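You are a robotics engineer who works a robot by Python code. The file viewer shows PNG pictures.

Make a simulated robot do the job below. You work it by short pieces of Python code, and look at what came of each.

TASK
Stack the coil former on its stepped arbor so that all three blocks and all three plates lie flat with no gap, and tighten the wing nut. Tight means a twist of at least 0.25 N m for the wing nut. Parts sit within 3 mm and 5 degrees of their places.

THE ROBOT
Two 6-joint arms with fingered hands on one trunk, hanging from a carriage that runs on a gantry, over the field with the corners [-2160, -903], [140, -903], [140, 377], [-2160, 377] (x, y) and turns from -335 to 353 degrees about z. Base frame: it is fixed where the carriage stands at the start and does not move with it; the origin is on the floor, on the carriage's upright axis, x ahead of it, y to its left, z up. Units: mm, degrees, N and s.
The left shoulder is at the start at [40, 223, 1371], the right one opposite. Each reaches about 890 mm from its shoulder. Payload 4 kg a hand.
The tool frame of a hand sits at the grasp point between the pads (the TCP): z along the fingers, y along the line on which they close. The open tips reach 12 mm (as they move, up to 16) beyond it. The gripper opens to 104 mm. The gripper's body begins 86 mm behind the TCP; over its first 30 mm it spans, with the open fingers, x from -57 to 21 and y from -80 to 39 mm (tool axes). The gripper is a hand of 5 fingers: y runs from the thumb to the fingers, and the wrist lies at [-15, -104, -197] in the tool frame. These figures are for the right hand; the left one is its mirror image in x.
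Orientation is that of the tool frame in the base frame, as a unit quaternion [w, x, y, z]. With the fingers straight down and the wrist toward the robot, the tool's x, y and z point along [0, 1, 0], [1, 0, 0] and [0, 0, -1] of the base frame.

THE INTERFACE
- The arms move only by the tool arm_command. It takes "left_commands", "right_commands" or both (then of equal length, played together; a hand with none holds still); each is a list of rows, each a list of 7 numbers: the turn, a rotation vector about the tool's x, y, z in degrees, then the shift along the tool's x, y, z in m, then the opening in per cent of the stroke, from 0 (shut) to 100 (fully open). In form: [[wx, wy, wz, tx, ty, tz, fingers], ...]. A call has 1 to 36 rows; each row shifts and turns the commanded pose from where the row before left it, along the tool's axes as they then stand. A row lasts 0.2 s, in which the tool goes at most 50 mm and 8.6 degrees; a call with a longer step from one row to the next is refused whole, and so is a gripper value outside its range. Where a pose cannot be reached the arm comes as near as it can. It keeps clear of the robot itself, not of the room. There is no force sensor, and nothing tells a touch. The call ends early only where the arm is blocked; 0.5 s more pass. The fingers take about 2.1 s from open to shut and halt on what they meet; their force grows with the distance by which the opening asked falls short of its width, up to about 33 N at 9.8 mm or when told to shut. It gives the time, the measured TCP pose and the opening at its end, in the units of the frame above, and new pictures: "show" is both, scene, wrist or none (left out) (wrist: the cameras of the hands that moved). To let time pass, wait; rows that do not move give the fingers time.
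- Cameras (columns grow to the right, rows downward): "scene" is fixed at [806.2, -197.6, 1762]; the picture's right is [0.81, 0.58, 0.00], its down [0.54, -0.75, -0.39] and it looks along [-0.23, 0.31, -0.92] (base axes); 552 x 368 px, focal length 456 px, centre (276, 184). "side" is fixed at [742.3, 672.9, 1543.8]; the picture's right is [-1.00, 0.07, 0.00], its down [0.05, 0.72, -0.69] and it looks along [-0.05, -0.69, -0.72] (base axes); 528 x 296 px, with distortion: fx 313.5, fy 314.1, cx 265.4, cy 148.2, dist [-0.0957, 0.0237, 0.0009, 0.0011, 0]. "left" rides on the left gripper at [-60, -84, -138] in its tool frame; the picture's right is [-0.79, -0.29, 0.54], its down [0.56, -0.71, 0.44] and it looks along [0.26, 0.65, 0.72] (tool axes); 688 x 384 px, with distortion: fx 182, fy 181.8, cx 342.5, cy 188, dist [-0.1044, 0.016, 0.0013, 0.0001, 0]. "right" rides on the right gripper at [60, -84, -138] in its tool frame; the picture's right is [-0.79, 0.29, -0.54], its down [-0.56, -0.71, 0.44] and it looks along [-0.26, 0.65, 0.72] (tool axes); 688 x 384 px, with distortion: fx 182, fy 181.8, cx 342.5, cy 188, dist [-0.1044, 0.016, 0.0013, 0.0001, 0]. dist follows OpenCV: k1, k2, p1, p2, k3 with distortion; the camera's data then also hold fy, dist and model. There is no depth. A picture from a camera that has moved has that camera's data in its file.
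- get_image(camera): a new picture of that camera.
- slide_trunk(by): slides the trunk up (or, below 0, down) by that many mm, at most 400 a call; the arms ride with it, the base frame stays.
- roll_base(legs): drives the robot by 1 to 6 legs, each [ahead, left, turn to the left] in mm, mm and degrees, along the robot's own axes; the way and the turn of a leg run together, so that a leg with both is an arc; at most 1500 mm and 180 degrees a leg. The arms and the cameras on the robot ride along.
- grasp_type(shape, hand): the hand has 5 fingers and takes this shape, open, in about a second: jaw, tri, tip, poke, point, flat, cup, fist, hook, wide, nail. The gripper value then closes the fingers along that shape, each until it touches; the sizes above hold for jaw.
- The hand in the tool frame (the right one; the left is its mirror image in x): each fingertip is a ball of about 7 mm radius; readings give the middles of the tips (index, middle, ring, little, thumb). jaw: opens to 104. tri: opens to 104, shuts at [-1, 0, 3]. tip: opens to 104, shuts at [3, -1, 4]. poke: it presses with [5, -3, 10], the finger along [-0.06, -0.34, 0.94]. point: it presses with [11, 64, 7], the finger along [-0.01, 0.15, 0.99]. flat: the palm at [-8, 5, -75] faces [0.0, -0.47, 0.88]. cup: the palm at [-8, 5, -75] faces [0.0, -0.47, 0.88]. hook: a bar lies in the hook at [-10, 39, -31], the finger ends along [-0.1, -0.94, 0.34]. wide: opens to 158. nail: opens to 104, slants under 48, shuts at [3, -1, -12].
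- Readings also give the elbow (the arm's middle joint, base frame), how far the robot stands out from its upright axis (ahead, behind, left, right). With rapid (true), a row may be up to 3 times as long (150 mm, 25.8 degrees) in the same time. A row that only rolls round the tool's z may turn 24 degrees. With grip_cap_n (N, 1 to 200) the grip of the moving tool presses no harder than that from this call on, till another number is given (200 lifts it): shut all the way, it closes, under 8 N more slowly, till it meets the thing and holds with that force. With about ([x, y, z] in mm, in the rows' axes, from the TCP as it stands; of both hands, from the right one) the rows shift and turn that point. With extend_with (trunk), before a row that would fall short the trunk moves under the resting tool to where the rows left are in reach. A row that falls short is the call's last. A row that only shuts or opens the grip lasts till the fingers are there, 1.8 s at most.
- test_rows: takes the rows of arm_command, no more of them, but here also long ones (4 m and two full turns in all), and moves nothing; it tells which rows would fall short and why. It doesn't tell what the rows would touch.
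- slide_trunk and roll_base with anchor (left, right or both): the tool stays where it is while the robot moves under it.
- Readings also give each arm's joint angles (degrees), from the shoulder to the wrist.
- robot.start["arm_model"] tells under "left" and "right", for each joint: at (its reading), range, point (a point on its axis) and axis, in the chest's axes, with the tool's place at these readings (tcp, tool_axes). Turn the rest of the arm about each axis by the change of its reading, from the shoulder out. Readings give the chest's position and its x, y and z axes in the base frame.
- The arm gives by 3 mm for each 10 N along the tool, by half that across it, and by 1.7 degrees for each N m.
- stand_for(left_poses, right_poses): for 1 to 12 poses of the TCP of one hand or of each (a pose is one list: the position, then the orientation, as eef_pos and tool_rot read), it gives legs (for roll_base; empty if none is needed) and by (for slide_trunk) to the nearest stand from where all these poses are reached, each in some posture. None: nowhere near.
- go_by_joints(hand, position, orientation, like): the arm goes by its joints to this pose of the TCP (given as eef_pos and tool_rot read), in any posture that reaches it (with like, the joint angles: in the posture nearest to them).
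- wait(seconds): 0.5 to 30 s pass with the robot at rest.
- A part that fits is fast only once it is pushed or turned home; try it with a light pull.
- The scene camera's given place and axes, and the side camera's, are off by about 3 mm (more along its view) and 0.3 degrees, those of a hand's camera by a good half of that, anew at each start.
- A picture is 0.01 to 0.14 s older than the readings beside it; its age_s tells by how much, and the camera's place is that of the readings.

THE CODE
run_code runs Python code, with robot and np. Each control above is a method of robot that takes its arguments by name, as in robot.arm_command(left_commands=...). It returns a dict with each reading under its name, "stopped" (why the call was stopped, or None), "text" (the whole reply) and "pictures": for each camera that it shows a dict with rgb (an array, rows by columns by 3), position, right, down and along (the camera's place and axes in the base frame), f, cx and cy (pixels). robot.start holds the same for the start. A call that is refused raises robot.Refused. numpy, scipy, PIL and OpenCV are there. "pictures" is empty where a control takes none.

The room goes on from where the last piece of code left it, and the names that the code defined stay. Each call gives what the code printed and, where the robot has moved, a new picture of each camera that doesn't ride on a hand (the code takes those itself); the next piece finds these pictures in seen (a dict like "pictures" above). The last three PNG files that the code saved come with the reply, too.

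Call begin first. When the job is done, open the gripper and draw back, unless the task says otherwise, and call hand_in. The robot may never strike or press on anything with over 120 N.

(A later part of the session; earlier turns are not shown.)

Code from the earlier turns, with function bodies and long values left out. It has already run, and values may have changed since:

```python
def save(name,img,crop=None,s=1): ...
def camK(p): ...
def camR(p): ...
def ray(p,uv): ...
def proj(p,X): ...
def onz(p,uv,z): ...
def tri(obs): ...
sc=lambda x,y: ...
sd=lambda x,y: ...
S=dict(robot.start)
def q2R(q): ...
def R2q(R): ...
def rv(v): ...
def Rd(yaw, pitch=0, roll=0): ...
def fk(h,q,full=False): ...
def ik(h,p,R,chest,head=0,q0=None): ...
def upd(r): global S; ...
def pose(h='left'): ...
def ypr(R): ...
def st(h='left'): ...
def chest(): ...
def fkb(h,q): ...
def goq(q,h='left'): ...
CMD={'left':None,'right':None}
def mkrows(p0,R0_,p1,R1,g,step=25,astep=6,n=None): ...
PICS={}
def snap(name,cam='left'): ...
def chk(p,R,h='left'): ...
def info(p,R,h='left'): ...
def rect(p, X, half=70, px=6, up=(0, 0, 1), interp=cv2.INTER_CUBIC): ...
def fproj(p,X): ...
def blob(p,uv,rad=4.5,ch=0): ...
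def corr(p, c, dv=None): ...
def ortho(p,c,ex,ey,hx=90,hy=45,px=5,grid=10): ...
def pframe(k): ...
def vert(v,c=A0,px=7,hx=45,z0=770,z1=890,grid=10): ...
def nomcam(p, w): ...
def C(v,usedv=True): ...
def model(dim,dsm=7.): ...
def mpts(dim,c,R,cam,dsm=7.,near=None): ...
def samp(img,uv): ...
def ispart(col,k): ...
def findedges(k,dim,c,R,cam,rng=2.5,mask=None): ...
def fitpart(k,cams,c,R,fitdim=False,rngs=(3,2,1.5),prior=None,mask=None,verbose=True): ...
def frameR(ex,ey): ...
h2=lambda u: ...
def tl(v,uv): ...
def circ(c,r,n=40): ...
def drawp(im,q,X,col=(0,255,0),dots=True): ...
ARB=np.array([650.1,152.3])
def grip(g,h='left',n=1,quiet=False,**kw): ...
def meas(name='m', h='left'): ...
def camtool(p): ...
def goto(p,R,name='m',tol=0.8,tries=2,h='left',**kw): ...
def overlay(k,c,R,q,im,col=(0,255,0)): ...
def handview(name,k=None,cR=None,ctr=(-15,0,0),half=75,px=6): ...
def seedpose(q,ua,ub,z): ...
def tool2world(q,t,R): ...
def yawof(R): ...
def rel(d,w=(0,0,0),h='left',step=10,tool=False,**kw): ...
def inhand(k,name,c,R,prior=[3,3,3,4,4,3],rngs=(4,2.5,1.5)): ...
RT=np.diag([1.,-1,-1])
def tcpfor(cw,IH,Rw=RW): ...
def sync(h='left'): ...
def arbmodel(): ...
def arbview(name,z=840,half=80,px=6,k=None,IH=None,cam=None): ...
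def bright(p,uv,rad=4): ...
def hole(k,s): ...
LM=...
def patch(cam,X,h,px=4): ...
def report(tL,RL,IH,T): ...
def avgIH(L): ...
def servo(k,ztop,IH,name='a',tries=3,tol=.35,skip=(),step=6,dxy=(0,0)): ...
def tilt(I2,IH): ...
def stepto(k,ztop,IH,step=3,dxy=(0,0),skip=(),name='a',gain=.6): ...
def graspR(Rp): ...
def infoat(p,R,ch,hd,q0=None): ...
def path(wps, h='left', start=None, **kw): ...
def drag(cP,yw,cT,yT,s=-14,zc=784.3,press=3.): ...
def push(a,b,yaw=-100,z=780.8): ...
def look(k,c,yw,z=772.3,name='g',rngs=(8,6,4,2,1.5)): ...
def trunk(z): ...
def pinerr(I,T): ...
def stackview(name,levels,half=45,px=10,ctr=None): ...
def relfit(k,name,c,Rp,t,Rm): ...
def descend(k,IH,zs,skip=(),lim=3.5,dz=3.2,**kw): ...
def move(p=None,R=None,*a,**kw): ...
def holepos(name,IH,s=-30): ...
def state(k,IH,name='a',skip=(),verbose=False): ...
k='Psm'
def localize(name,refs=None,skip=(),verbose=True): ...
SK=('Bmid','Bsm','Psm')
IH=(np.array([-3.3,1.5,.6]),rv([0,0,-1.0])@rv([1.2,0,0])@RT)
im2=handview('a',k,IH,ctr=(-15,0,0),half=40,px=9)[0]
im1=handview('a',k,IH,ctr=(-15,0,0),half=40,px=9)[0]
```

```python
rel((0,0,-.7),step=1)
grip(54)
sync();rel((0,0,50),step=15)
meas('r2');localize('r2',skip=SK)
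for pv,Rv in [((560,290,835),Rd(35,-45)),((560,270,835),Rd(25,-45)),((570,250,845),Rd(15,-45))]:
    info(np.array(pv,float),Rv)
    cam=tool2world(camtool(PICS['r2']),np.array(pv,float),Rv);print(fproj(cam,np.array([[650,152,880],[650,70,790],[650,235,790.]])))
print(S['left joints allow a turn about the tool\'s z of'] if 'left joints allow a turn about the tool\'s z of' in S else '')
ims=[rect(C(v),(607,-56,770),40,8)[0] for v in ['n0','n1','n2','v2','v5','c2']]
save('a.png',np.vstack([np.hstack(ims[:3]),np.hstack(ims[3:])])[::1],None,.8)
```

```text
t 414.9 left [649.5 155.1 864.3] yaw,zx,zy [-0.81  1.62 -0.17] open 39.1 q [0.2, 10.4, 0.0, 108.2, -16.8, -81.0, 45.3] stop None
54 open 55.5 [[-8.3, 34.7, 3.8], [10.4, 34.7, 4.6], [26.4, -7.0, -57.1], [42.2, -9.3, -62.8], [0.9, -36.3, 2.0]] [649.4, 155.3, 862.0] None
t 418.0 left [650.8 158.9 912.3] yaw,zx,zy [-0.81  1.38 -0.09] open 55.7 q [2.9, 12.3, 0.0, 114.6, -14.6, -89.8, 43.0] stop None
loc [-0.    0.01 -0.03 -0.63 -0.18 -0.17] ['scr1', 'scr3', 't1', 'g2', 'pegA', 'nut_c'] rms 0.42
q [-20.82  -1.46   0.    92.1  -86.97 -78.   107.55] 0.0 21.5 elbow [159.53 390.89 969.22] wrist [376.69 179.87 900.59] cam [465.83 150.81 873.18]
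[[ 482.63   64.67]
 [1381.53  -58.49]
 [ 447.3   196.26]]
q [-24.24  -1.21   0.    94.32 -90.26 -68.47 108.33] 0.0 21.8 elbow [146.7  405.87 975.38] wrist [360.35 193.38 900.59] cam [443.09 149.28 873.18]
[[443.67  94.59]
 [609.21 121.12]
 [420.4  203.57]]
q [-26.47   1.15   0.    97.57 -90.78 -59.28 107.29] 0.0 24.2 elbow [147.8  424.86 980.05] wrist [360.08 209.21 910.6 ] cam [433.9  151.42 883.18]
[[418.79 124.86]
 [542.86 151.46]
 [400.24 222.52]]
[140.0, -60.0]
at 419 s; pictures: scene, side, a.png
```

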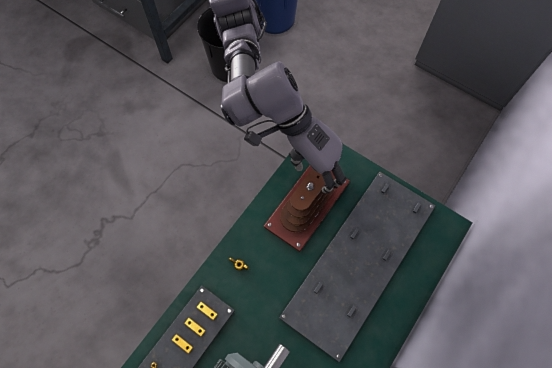

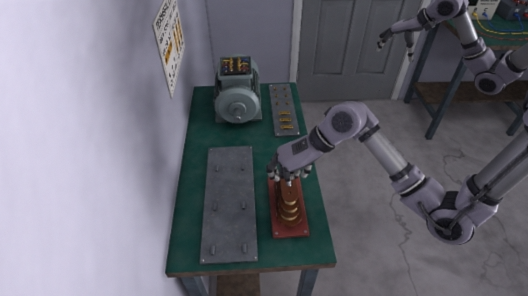

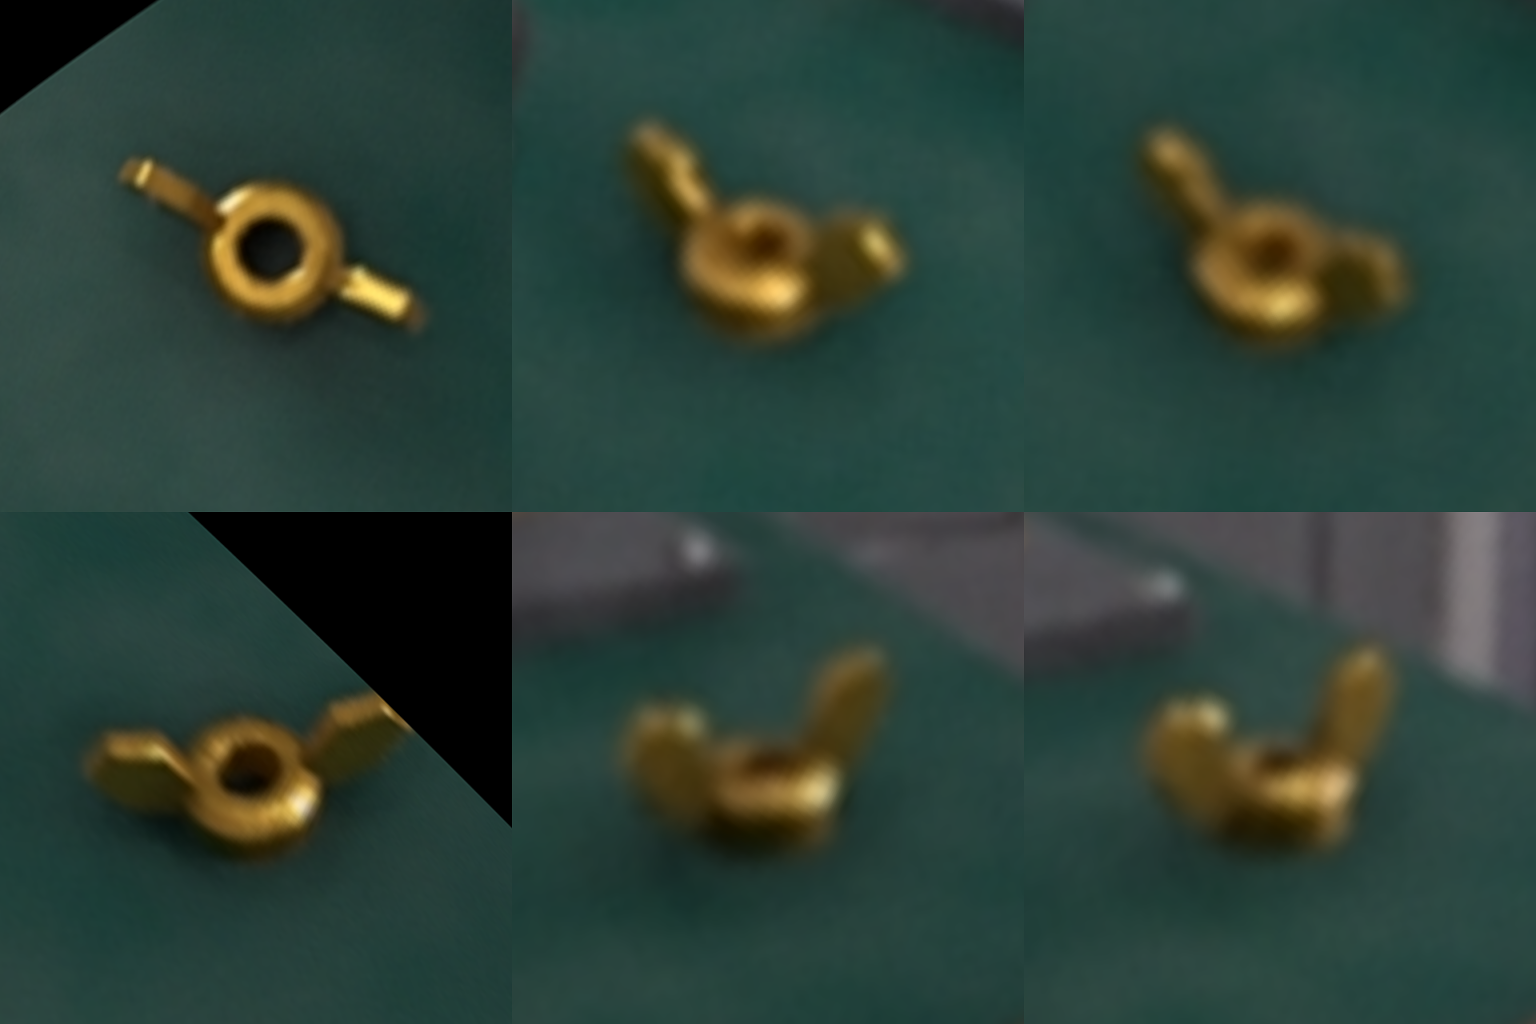

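```python
def yawrange(cc,h_,p=(650,152,885)):
    out={}
    for sg in (1,-1):
        q=np.array([0,10,0,110,5,-80,10.])
        for yw in np.arange(-40,-40+sg*140,sg*10):
            q,e,m=ik('left',p,Rd(yw),np.array(cc,float),h_,q)
            if e>1 or m<5: break
            out[yw]=q.round()
    return out
for cc,h_ in [((46,201,1301),-45),((60,150,1280),-35),((100,150,1280),-30),((60,100,1280),-25),((20,150,1280),-35),((80,50,1280),-15)]:
    o=yawrange(cc,h_);ks=sorted(o);print(cc,h_,ks[0],ks[-1],'minj2',min(v[1] for v in o.values()),o[ks[0]],o[ks[-1]])
    q,e,m=ik('right',(614,-19,845),Rd(-30,-45),np.array(cc,float),h_,[30,0,0,60,-30,-30,20]);print('    right',q,round(e,1),round(m,1))
```

```text
(46, 201, 1301) -45 -140 50 minj2 2.0 [  22.   34.    0.   85.   72. -109.  -85.] [  16.    2.    0.   92.  -36. -107.   83.]
    right [   8.14  -42.46    0.     63.52   92.49   -0.47 -134.88] 17.7 -19.5
(60, 150, 1280) -35 -120 60 minj2 -6.0 [  22.   29.    0.   94.   68. -106.  -69.] [  21.   -6.    0.   89.  -45. -109.   82.]
    right [  2.46 -50.47   0.    62.98  16.7   17.19 -66.26] 0.0 -27.5
(100, 150, 1280) -30 -110 60 minj2 -16.0 [  18.   21.    0.  103.   61. -105.  -60.] [  18.  -16.    0.   91.  -54. -105.   78.]
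    right [ -7.12 -51.6    0.    75.04   2.74  14.44 -54.24] 0.0 -28.6
(60, 100, 1280) -25 -110 70 minj2 -11.0 [  27.   20.    0.   90.   59. -108.  -70.] [  25.  -11.    0.   81.  -49. -107.   85.]
    right [   1.48  -36.61    0.     58.4  -159.44  -28.46  125.83] 0.0 -13.6
(20, 150, 1280) -35 -120 60 minj2 -2.0 [  29.   28.    0.   82.   65. -107.  -76.] [  26.   -2.    0.   81.  -41. -107.   84.]
    right [  16.45  -35.47    0.     38.23 -160.33  -30.17  129.73] 0.0 -12.5
(80, 50, 1280) -15 -100 40 minj2 -18.0 [  28.   12.    0.   90.   52. -109.  -69.] [ 17. -18.   0.  93. -47. -87.  49.]
    right [  -3.66  -37.1     0.     63.99 -153.58  -34.38  121.44] 0.0 -14.1
at 419 s; pictures: none, as the robot has not moved
```

```python
pv,Rv=np.array([595,275,850.]),Rd(24,-48);info(pv,Rv)
sync()
print(robot.test_rows(left_commands=mkrows(*CMD['left'],np.array([600,265,915.]),Rd(15,-10),54,n=1)+mkrows(np.array([600,265,915.]),Rd(15,-10),pv,Rv,54,n=1))['text'])
move((600,265,915),Rd(15,-10),frm='cmd');move(pv,Rv,frm='cmd');meas('c3')
LV=[('Bbig',811),('Pbig',815),('Bmid',835),('Pmid',839),('Bsm',859),('Psm',863)]
save('a.png',rect(C('c3'),(650,152,830),90,7)[0][200:1060]);save('b.png',stackview('c3',LV,90,7,(650,152,830))[200:1060])
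```

```text
q [-21.69   3.63   0.    93.27 -88.24 -68.75 107.85] 0.0 26.6 elbow [177.72 415.9  971.22] wrist [391.18 200.59 904.34] cam [474.37 155.61 879.92]
every row is in reach
left fingertips at the last pose, as now bent (base frame): [[622.0, 276.0, 874.0], [614.0, 293.0, 874.0], [541.0, 278.0, 883.0], [529.0, 290.0, 886.0], [573.0, 265.0, 823.0]]
t 420.5 left [600.2 262.7 918.2] yaw,zx,zy [14.95  9.36  2.2 ] open 55.7 q [-17.0, 18.1, 0.0, 127.9, -25.3, -90.4, 63.8] stop None
t 422.3 left [594.  272.2 849.2] yaw,zx,zy [23.62 42.56 17.77] open 55.5 q [-21.7, 3.2, 0.0, 93.6, -88.4, -68.7, 107.1] stop None
at 423 s; pictures: scene, side, a.png, b.png
```

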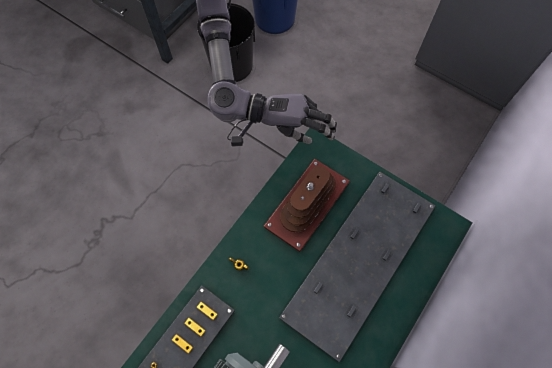

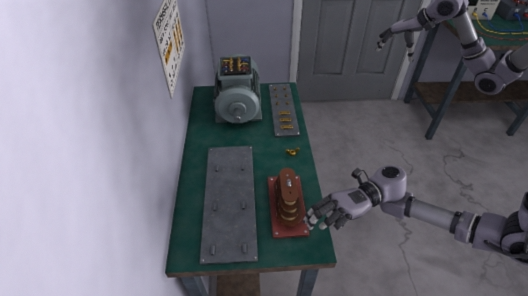

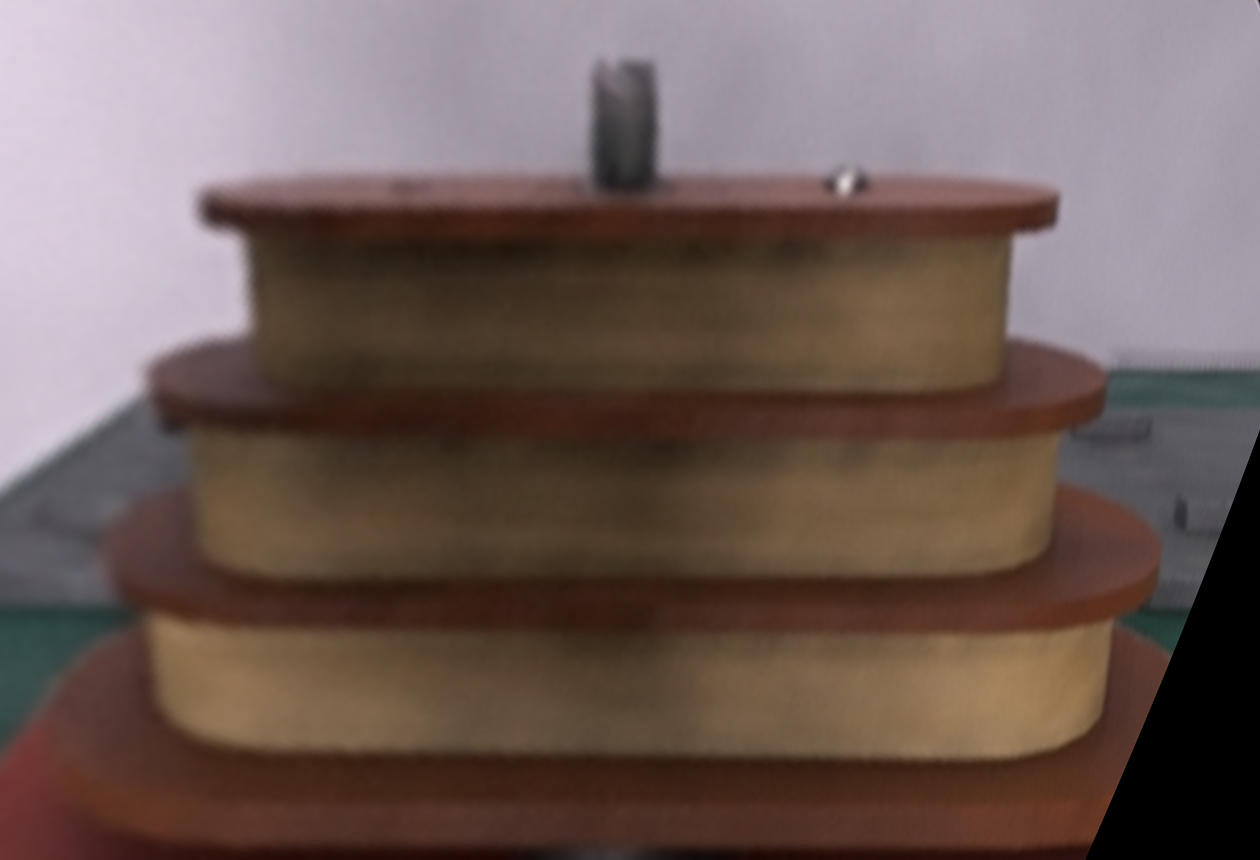

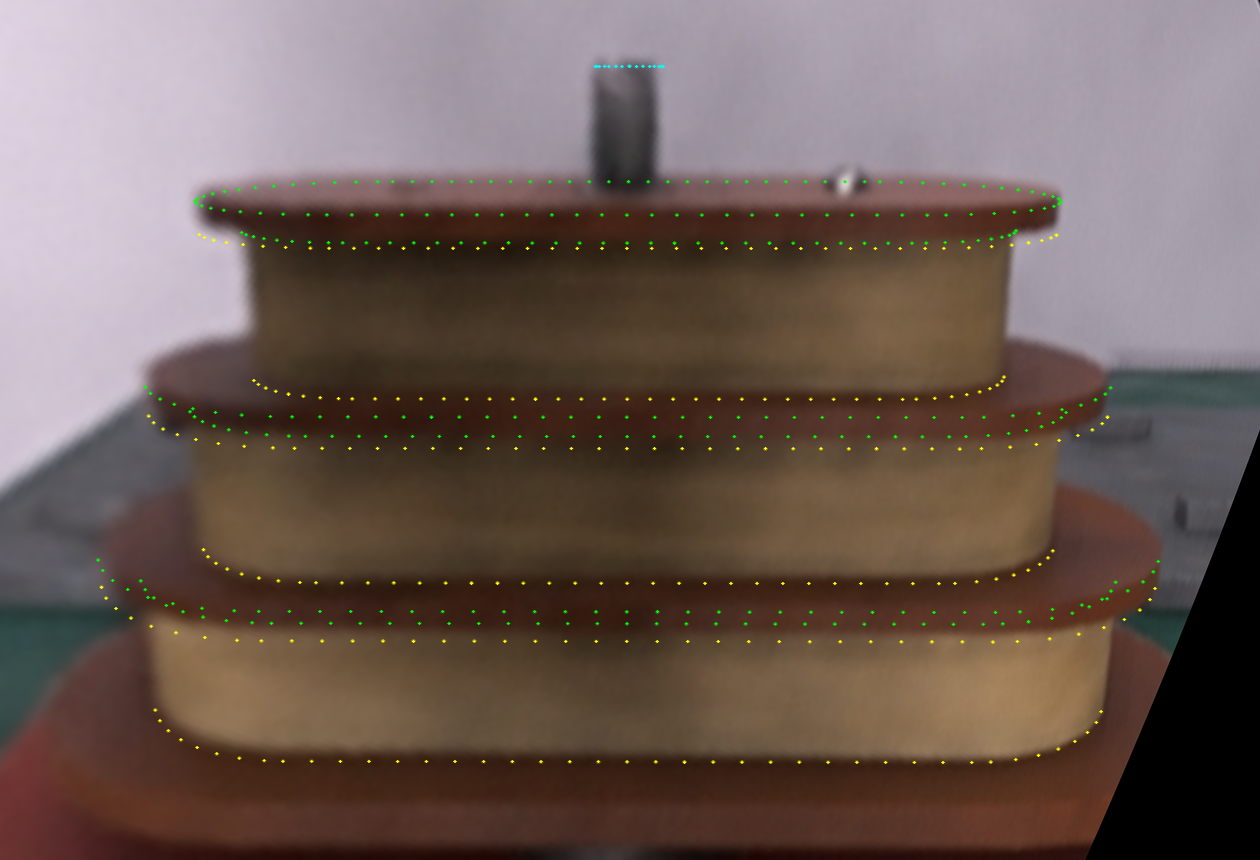

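```python
VR={v:rect(C(v),(607,-56,770),40,6.4)[1] for v in ['n0','n1','n2','v2','v5','c2']}
hub={'n0':(271,249),'n1':(761-512,240),'n2':(1271-1024,246),'v2':(248,769-512),'v5':(772-512,761-512)}
NUT,e=tri([(VR[v],u) for v,u in hub.items()]);print(NUT,np.array(e)/6.4)
a=onz(VR['n0'],(124,168),780);b=onz(VR['n0'],(424,321),780);print(a,b,np.linalg.norm(a-b),np.degrees(np.arctan2(*(a-b)[[1,0]])))
d=(a-b)/np.linalg.norm(a-b);NYAW=np.degrees(np.arctan2(d[1],d[0]))
ims=[ortho(C(v),(NUT[0],NUT[1],775),d,(0,0,1),35,22,9,5) for v in ['v5','n1','v7','c2']]
save('a.png',np.vstack([np.hstack(ims[:2]),np.hstack(ims[2:])]))
save('b.png',ortho(C('n0'),NUT,(1,0,0),(0,1,0),35,25,12,5))
```

```text
[607.91 -54.44 772.74] [[-0.75 -0.02]
 [-0.7   0.86]
 [-0.41  0.17]
 [ 0.33 -0.28]
 [-0.8  -0.66]]
[584.09 -57.48 780.  ] [633.3  -50.38 780.  ] 49.71354016983861 -171.79180546730862
at 423 s; pictures: a.png, b.png
```

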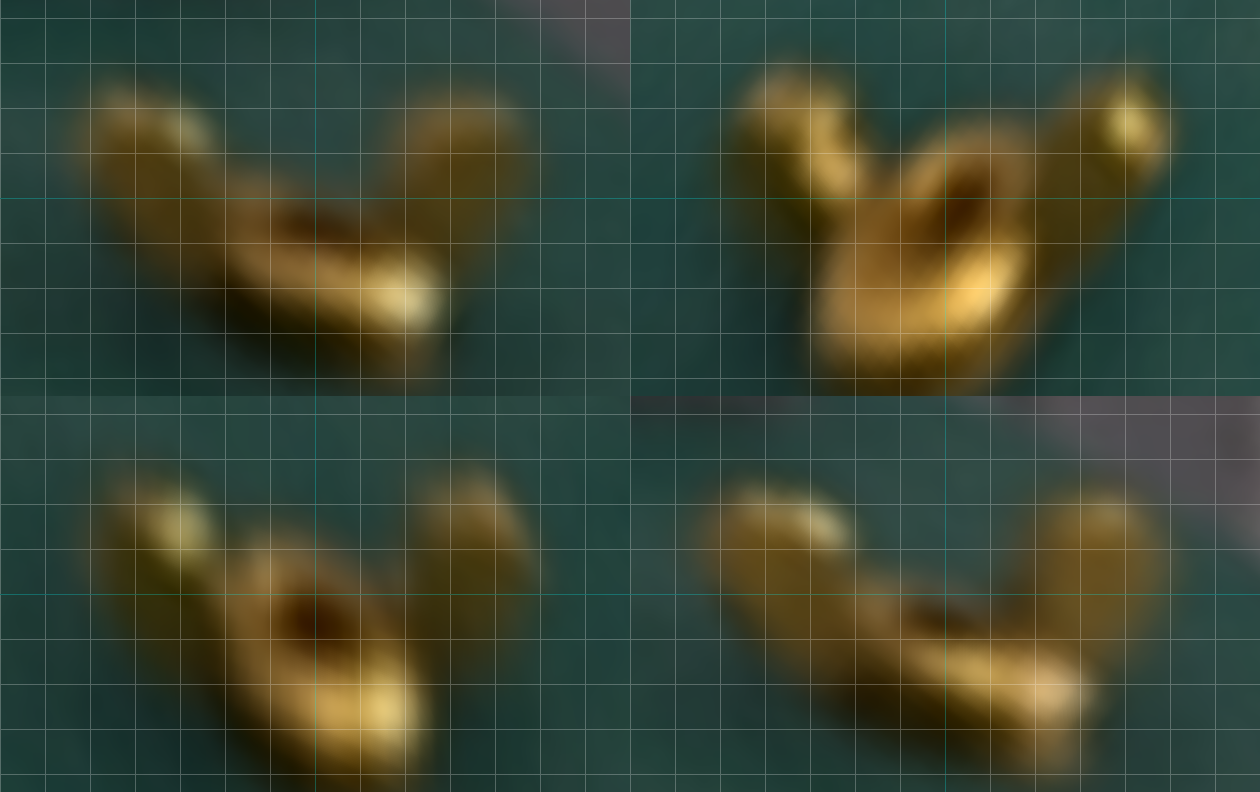

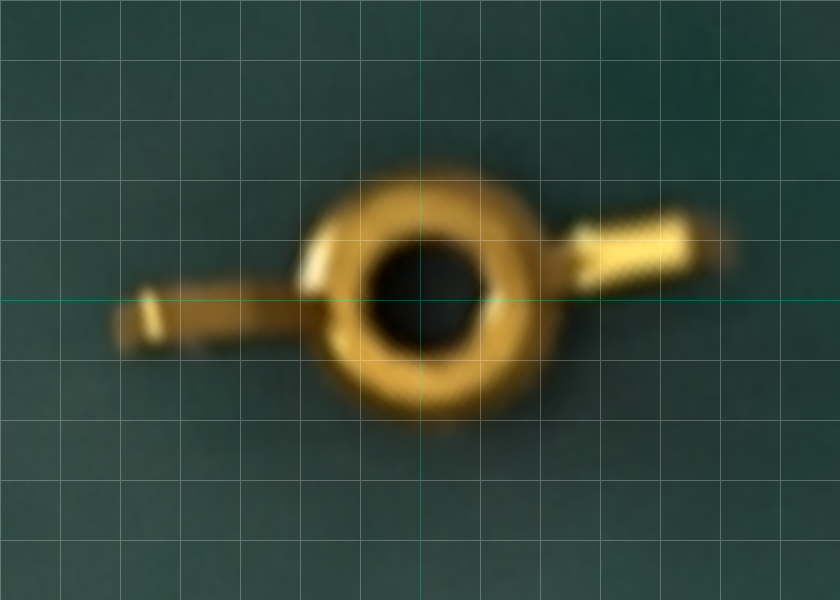

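```python
NUT=np.array([608.2,-54.5,772.]);NYAW=8.2;Rg=Rd(NYAW-90);pg=NUT-Rg@np.array([1.1,1.0,0]);pg[2]=772.6
info(pg,Rg);info(pg+[0,0,140],Rg)
sync();move((600,250,920),Rd(10,-5),frm='cmd',g=36)
move((610,60,915),Rd(-50),frm='cmd')
move(pg+[0,0,90],Rg,frm='cmd');meas('n3')
t,Rm=goto(pg+[0,0,32],Rg,'h',tries=1,step=12)
def nutmodel(c,yaw,R=None):
    # c: centre of the hub's top face
    R=rv([0,0,yaw]) if R is None else R;L=[circ((0,0,0),5,16),circ((0,0,0),8.7,24),circ((0,0,-12),10,24)]
    for s in(1,-1): L.append(np.array([[s*r,0,z] for r,z in[(9,0),(11,5),(14,10),(18,13),(22,12),(24.5,8),(23,2),(19,-3),(14,-8)]]))
    return np.vstack(L)@R.T+c
def nutview(name,c,yaw,half=40,px=9,R=None,cam=None):
    im,q=rect(cam or C(name),c,half,px);im=im.copy();drawp(im,q,nutmodel(c,yaw,R));return im
print(S['left_fingertips'])
save('a.png',np.hstack([nutview('n3',NUT,NYAW),nutview('h',NUT,NYAW)]))
```

```text
q [  21.64   13.64    0.     61.53 -138.38   58.62  127.04] 0.0 25.6 elbow [ 396.61  280.85 1001.89] wrist [606.85  51.88 969.81] cam [535.6   20.92 910.6 ]
q [  24.97   17.83    0.     83.01 -140.28   78.86  142.47] 0.0 23.7 elbow [ 423.79  287.89 1017.36] wrist [ 606.86   51.89 1109.8 ] cam [ 535.6    20.92 1050.6 ]
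t 425.3 left [599.7 249.4 921.5] yaw,zx,zy [10.07  5.3   0.79] open 38.4 q [-15.2, 21.0, 0.0, 129.5, -17.2, -92.9, 60.5] stop None
t 427.9 left [609.9  61.5 916. ] yaw,zx,zy [-50.12   0.04  -0.11] open 38.4 q [7.4, 9.8, 0.0, 116.2, 11.7, -86.0, 0.1] stop None
t 429.7 left [609.  -52.4 863.3] yaw,zx,zy [-81.62   0.     0.  ] open 38.4 q [21.8, 1.6, 0.0, 90.4, 22.9, -81.6, -34.0] stop None
goto [606.97 -53.67 804.6 ] err [1.19 0.66 0.57] [-0.02  0.    0.33] q [20.3, 1.4, 0.0, 81.9, 23.8, -72.6, -38.4] None
[[-7.8, 24.8, 3.1], [10.3, 26.2, 4.2], [26.2, -6.7, -55.7], [42.6, -8.8, -62.0], [-0.2, -26.3, 2.8]]
at 433 s; pictures: scene, side, a.png
```

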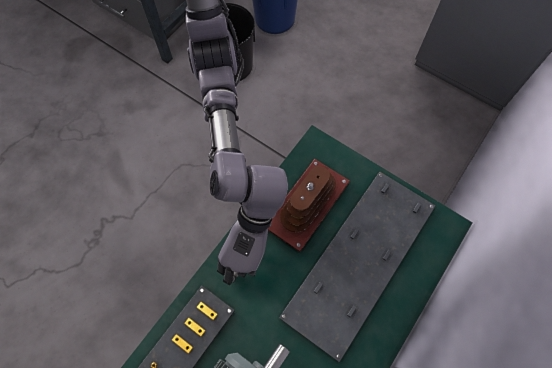

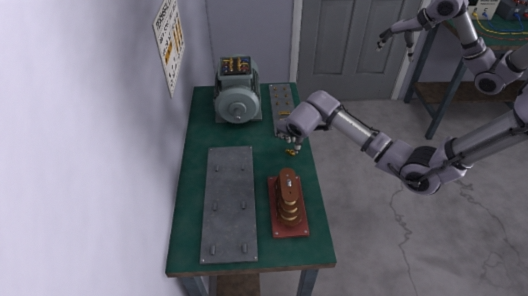

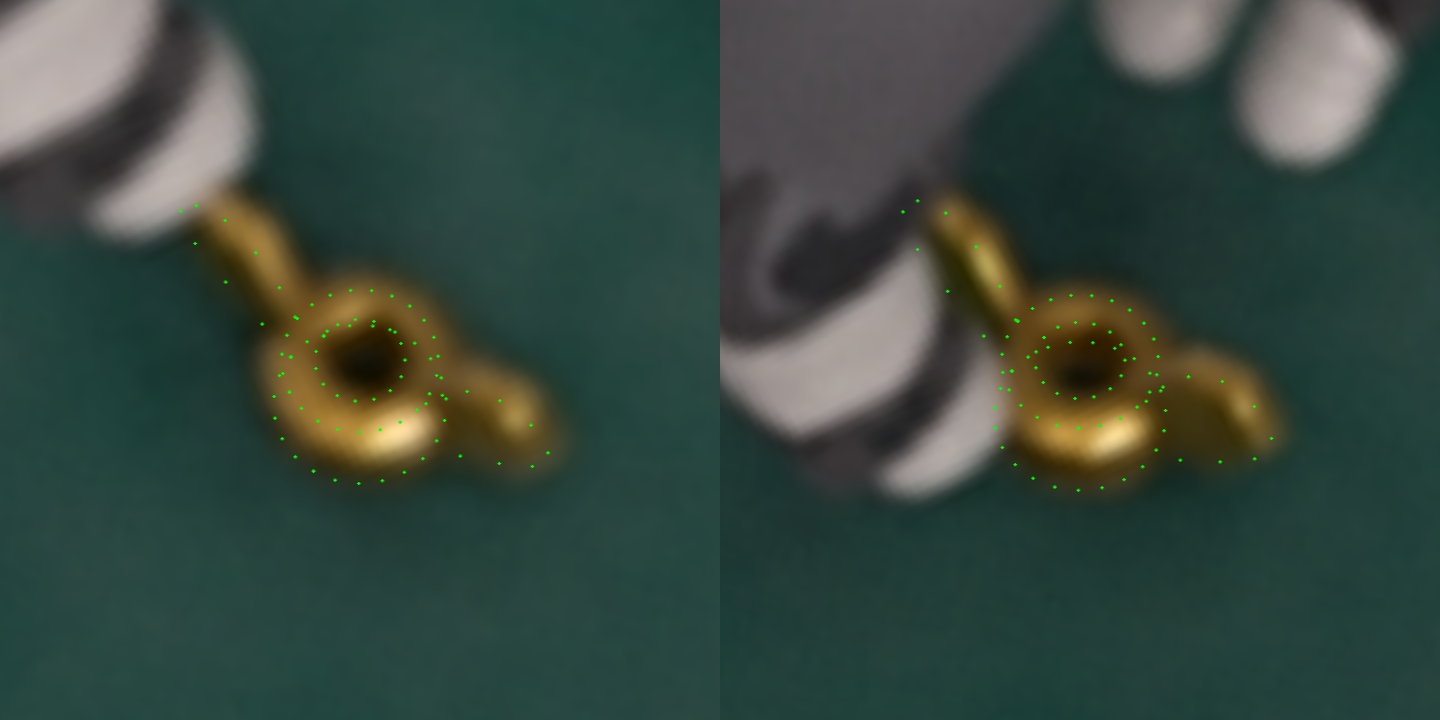

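```python
NUT=np.array([608.0,-54.8,772.]);pg=NUT-Rg@np.array([1.1,1.0,0]);pg[2]=772.8
grip(31,quiet=True)
CMD['left']=(t,Rm);t,Rm=goto(pg+[0,0,4],Rg,'h',tries=2,step=6,tol=.6)
CMD['left']=(t,Rm);move(pg,Rg,frm='cmd',step=2)
t,Rm=meas('h');print(t-pg,S['left_fingertips'])
grip(8,grip_cap_n=10)
t,Rm=meas('g');print(t,S['left_opening'],S['left_fingertips'])
save('a.png',np.hstack([nutview('h',NUT,NYAW),nutview('g',NUT,NYAW)]))
```

```text
goto [606.77 -53.97 776.8 ] err [-0.25  0.12 -0.51] [ 0.    0.01 -0.06] q [20.5, 1.5, 0.0, 76.9, 24.4, -68.0, -40.0] None
t 437.9 left [606.1 -53.1 772.5] yaw,zx,zy [-81.74   0.     0.  ] open 33.1 q [20.2, 1.3, 0.0, 76.4, 24.3, -67.3, -40.3] stop None
[-0.91  0.86 -0.08] [[-8.3, 22.8, 4.6], [9.9, 22.9, 3.7], [25.3, -7.3, -54.8], [42.6, -8.8, -62.0], [0.2, -23.8, 3.5]]
8 open 16.0 [[-7.5, 14.0, 3.6], [9.7, 15.2, 3.4], [25.6, -7.8, -60.5], [42.8, -9.2, -66.3], [0.3, -13.5, 1.8]] [606.1, -53.0, 772.5] None
[605.85 -53.11 772.58] 15.3 [[-7.5, 14.0, 3.6], [9.8, 13.0, 3.8], [26.8, -5.6, -63.9], [42.4, -8.6, -68.8], [0.1, -15.4, 3.2]]
at 440 s; pictures: scene, side, a.png
```

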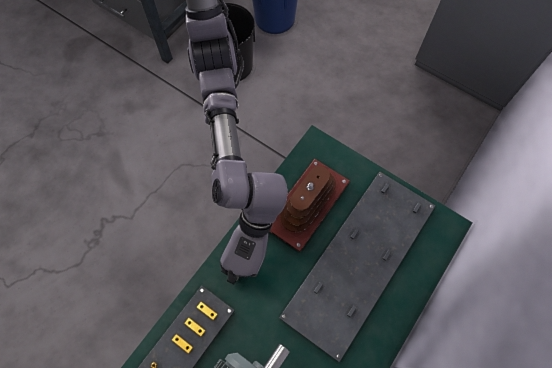

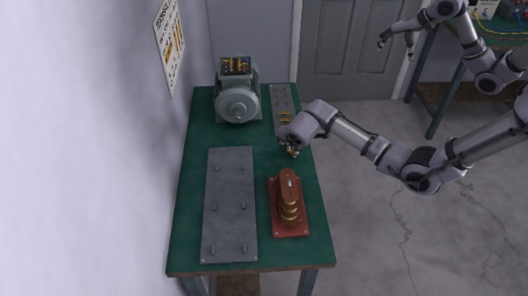

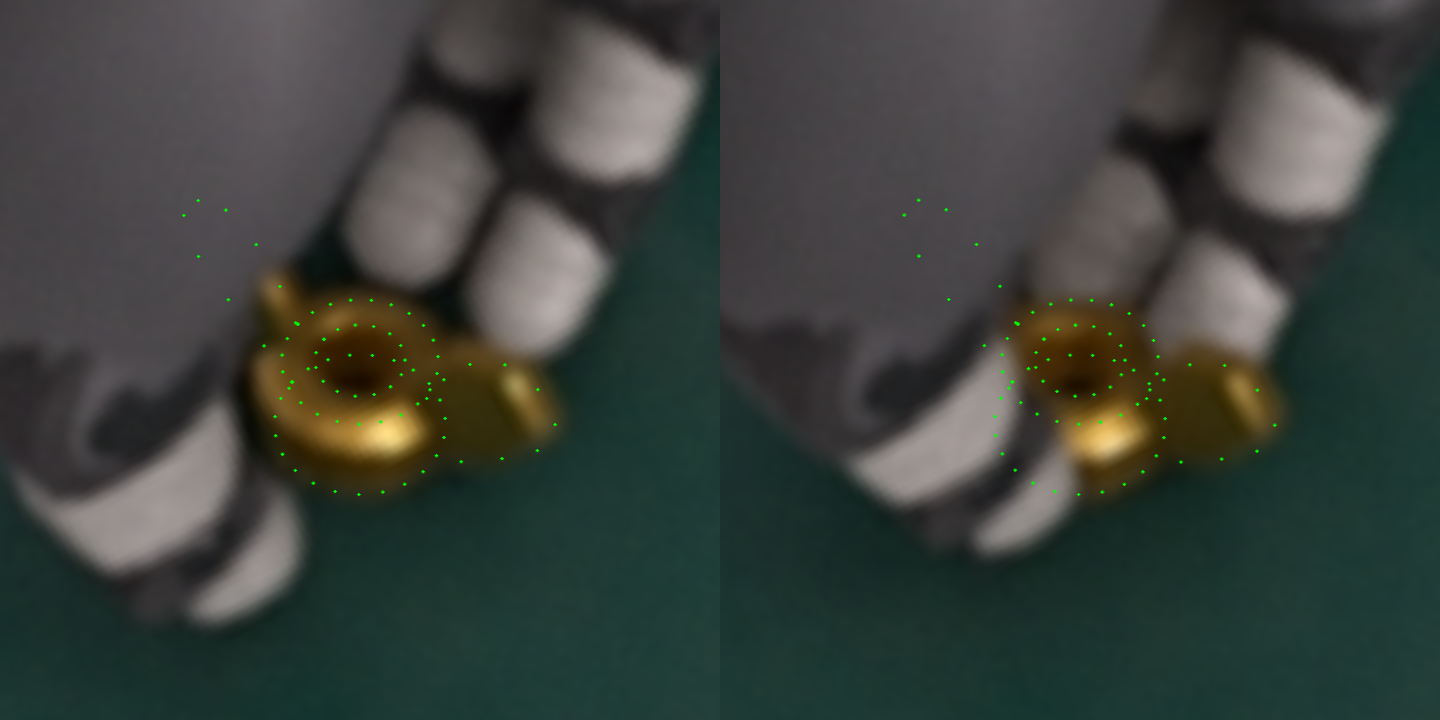

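```python
NH=(Rm.T@(NUT-t),Rm.T@rv([0,0,NYAW]));print(NH[0])
def nuthand(name,half=35,px=10):
    im,q=rect(camtool(PICS[name]),NH[0],half,px,up=(0,0,-1));im=im.copy();drawp(im,q,nutmodel(NH[0],0,NH[1]));return im
CMD['left']=(t,Rm);rel((0,0,15),step=4)
t,Rm=meas('g2');print(S['left_opening'],S['left_fingertips'])
upd(robot.wait(seconds=2));t,Rm=meas('g3');print(S['left_opening'],S['left_fingertips'])
save('a.png',np.hstack([nuthand(v,26,10) for v in('g','g2','g3')]))
```

```text
[1.88 1.98 0.58]
t 441.4 left [605.7 -52.  788.7] yaw,zx,zy [-81.74   0.     0.  ] open 15.3 q [20.0, 1.4, 0.0, 79.5, 23.9, -69.9, -39.0] stop None
15.3 [[-7.5, 14.0, 3.6], [9.8, 13.0, 3.8], [26.9, -4.8, -65.3], [42.8, -8.1, -70.6], [0.1, -15.4, 3.2]]
15.3 [[-7.5, 14.0, 3.6], [9.8, 13.0, 3.8], [26.9, -4.8, -65.3], [42.8, -8.1, -70.6], [0.1, -15.4, 3.2]]
at 444 s; pictures: scene, side, a.png
```

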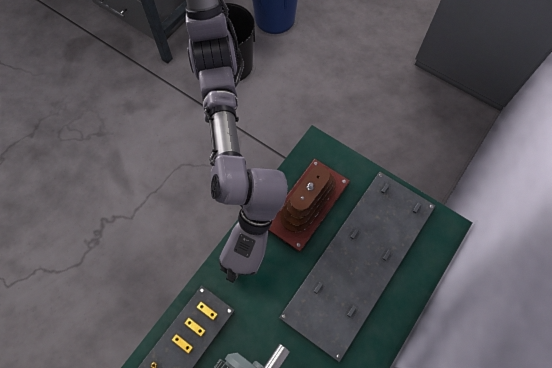

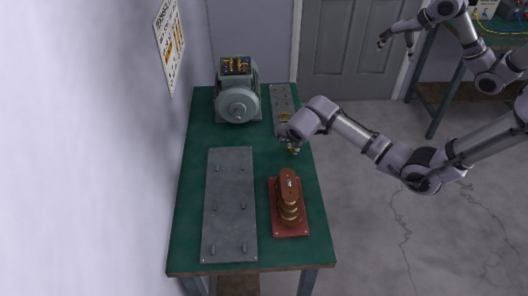

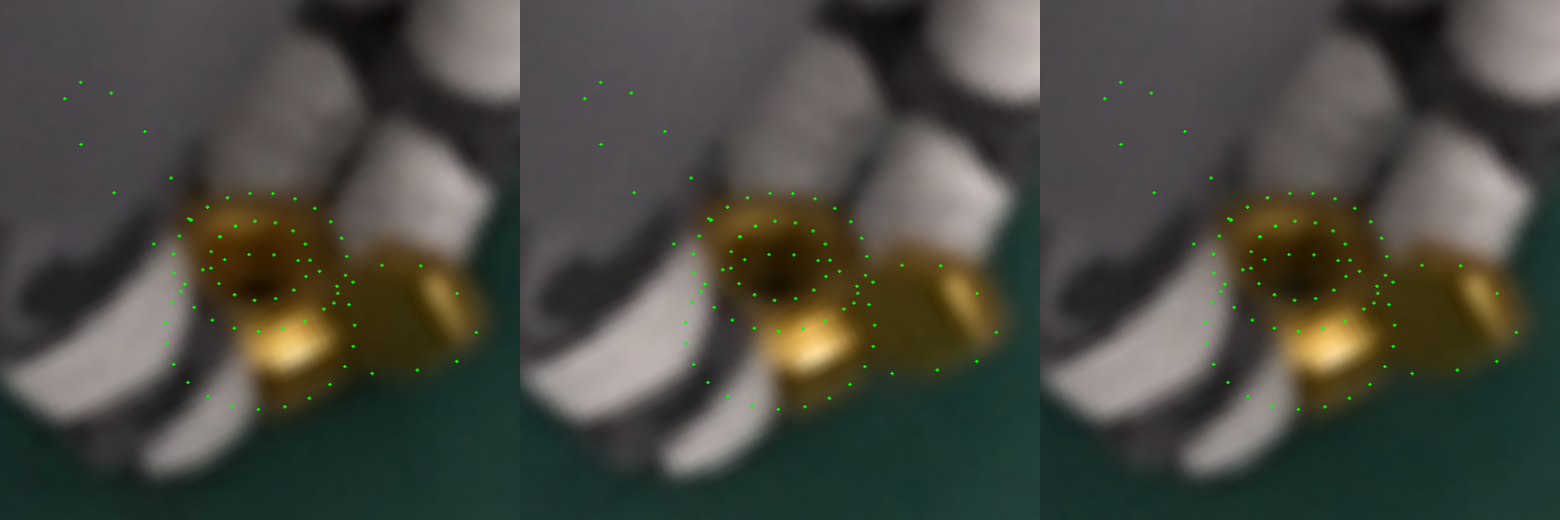

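```python
NC_=np.array([1.4,1.5,12.4]) # centre of the nut's base in the tool frame
cr=C('r2');LM['scr4']=np.array([609.5,57.5,771.5]);LM['pin']=np.array([650.1,122.4,865]);LM.pop('nut_c')
REFS=('r2',)
def nutTCP(zb,yaw): R=Rd(yaw);return np.array([ARB[0],ARB[1],zb])-R@NC_,R
CMD['left']=(t,Rm);rel((0,0,130),step=15)
move((630,60,918),Rd(-45),frm='cmd',step=15,astep=5)
p,R=nutTCP(905,0);move(p,R,frm='cmd',step=15,astep=5)
def nstate(name='a',verbose=False,loc=True):
    tL,RL=meas(name)
    if loc: tL,RL=localize(name,skip=SK,verbose=verbose)
    CMD['left']=(tL,RL);b=tL+RL@NC_;print('nut base',b-[ARB[0],ARB[1],0],ypr(RL),S['left_opening'],S['left_fingertips'][:2],S['left_fingertips'][4]);return b
p,R=nutTCP(888,0);goto(p,R,'a',tries=1,step=6)
b=nstate(verbose=True)
save('a.png',np.hstack([nuthand('a',35,10),arbview('a',875,35,10)]))
```

```text
t 446.7 left [606.4 -53.  918. ] yaw,zx,zy [-81.74   0.     0.  ] open 13.3 q [24.3, 1.7, 0.0, 97.1, 22.7, -90.1, -30.4] stop None
t 448.6 left [629.8  58.2 916.8] yaw,zx,zy [-45.08   0.21   0.09] open 13.3 q [10.0, 9.8, 0.0, 112.6, 8.6, -85.3, 3.7] stop None
t 450.8 left [650.3 150.3 916.3] yaw,zx,zy [ 0.    0.24 -0.08] open 12.4 q [5.1, 11.3, 0.0, 113.6, -14.8, -92.0, 42.5] stop None
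goto [648.6 150.9 900.4] err [ 0.68 -0.98  0.38] [-0.04  0.2   0.22] q [3.6, 10.8, 0.0, 112.3, -15.4, -89.3, 43.2] None
loc [ 0.01 -0.03 -0.02  0.05 -0.29  0.96] ['scr1', 'scr3', 't1', 'g2', 'pegA', 'pegB', 'scr4', 'pin'] rms 0.47
nut base [ -0.51   0.69 888.59] [-0.24  0.23  0.05] 13.5 [[-7.1, 13.5, 3.6], [10.4, 14.0, 3.3]] [1.5, -15.7, 3.8]
at 454 s; pictures: scene, side, a.png
```

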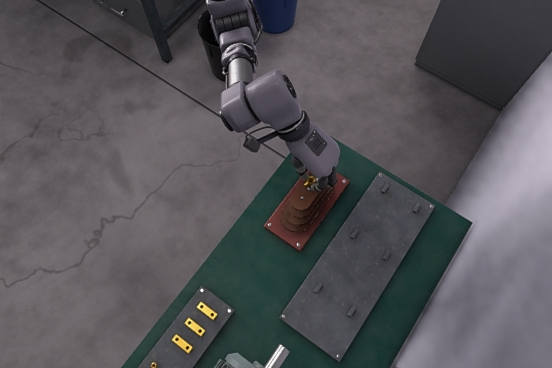

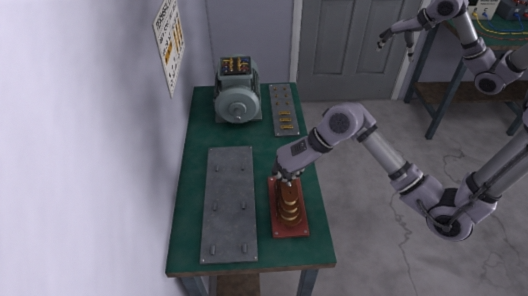

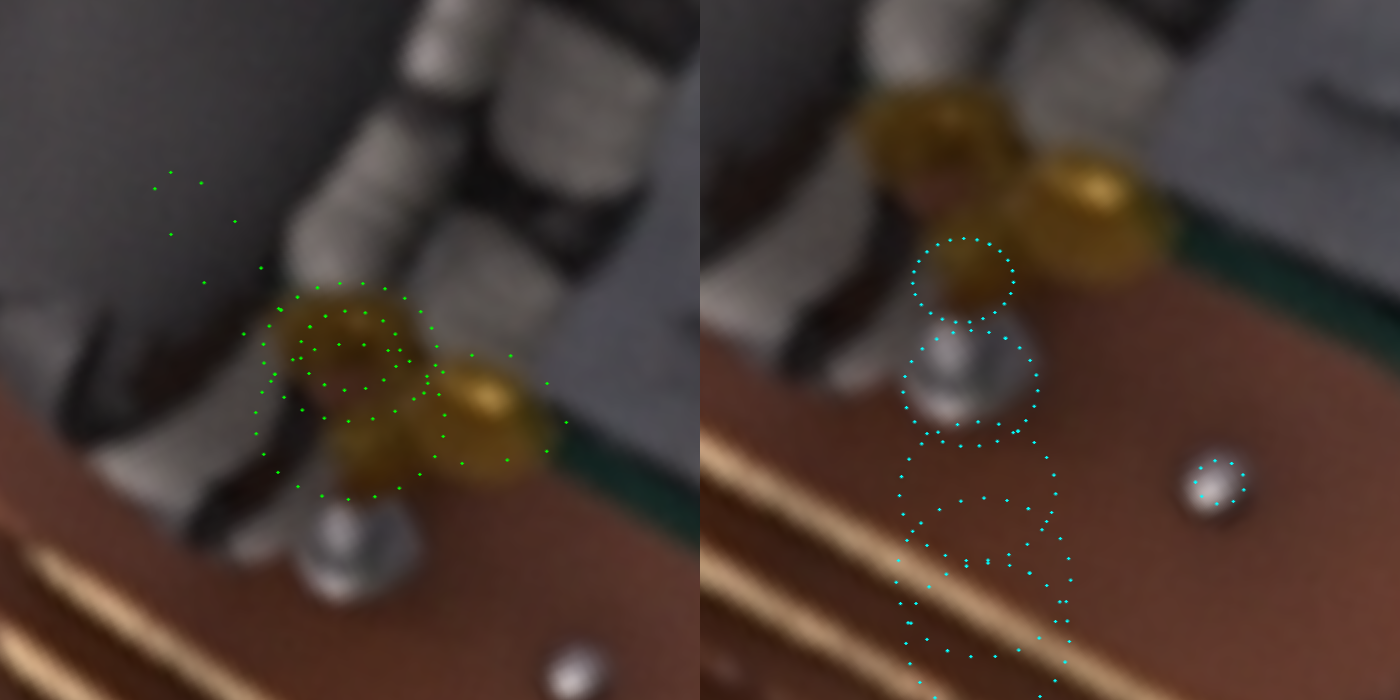

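```python
rel((0,0,15),step=8)
move((620,30,915),Rd(-81.8),frm='cmd',step=15,astep=5)
meas('g4');print(S['left_opening'],S['left_fingertips'])
save('a.png',np.hstack([nuthand(v,26,10) for v in('g3','g4','a')]))
```

```text
t 454.8 left [646.7 152.8 914.7] yaw,zx,zy [-0.16  0.16 -0.  ] open 13.5 q [4.6, 11.1, 0.0, 114.0, -15.0, -91.9, 42.5] stop None
t 458.7 left [619.   31.4 914.2] yaw,zx,zy [-81.51  -0.14   0.33] open 10.3 q [15.5, 16.1, 0.0, 107.0, 36.3, -89.2, -25.9] stop None
10.3 [[-6.6, 12.0, 3.6], [10.0, 10.4, 4.3], [25.8, -7.5, -54.4], [42.1, -9.3, -62.6], [-0.2, -12.5, 3.5]]
at 459 s; pictures: scene, side, a.png
```

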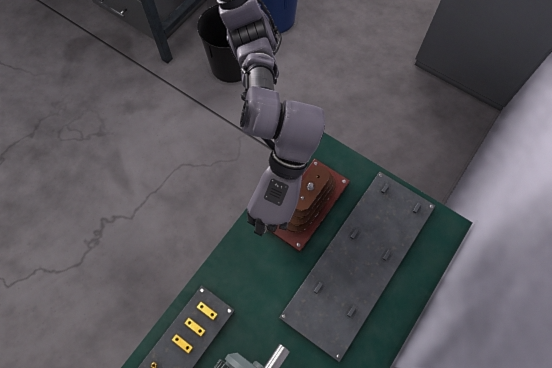

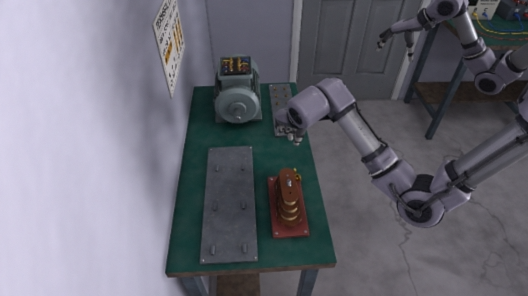

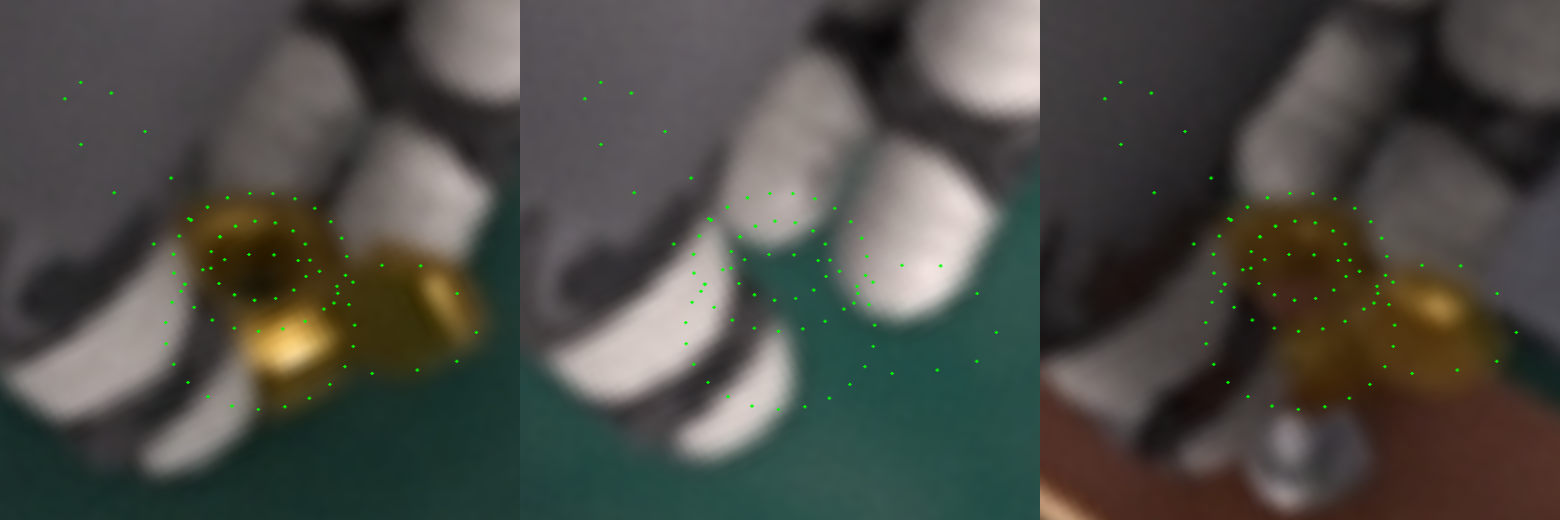

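```python
sync()
save('a.png',PICS['g4']['rgb'],None,2)
move((660,70,915),Rd(-70),frm='cmd',g=40);meas('n4')
move((680,140,915),Rd(-10),frm='cmd');meas('n5')
save('b.png',PICS['n4']['rgb'],None,2);save('c.png',PICS['n5']['rgb'],None,2)
```

```text
t 460.8 left [659.9  68.2 914.5] yaw,zx,zy [-70.3   -0.09  -0.13] open 41.8 q [13.0, 24.1, 0.0, 106.5, 37.5, -82.4, -15.6] stop None
t 463.6 left [680.9 139.4 914.4] yaw,zx,zy [-9.82  0.13 -0.34] open 41.8 q [7.6, 16.6, 0.0, 109.6, -4.9, -87.0, 36.5] stop None
at 464 s; pictures: scene, side, a.png, b.png, c.png
```

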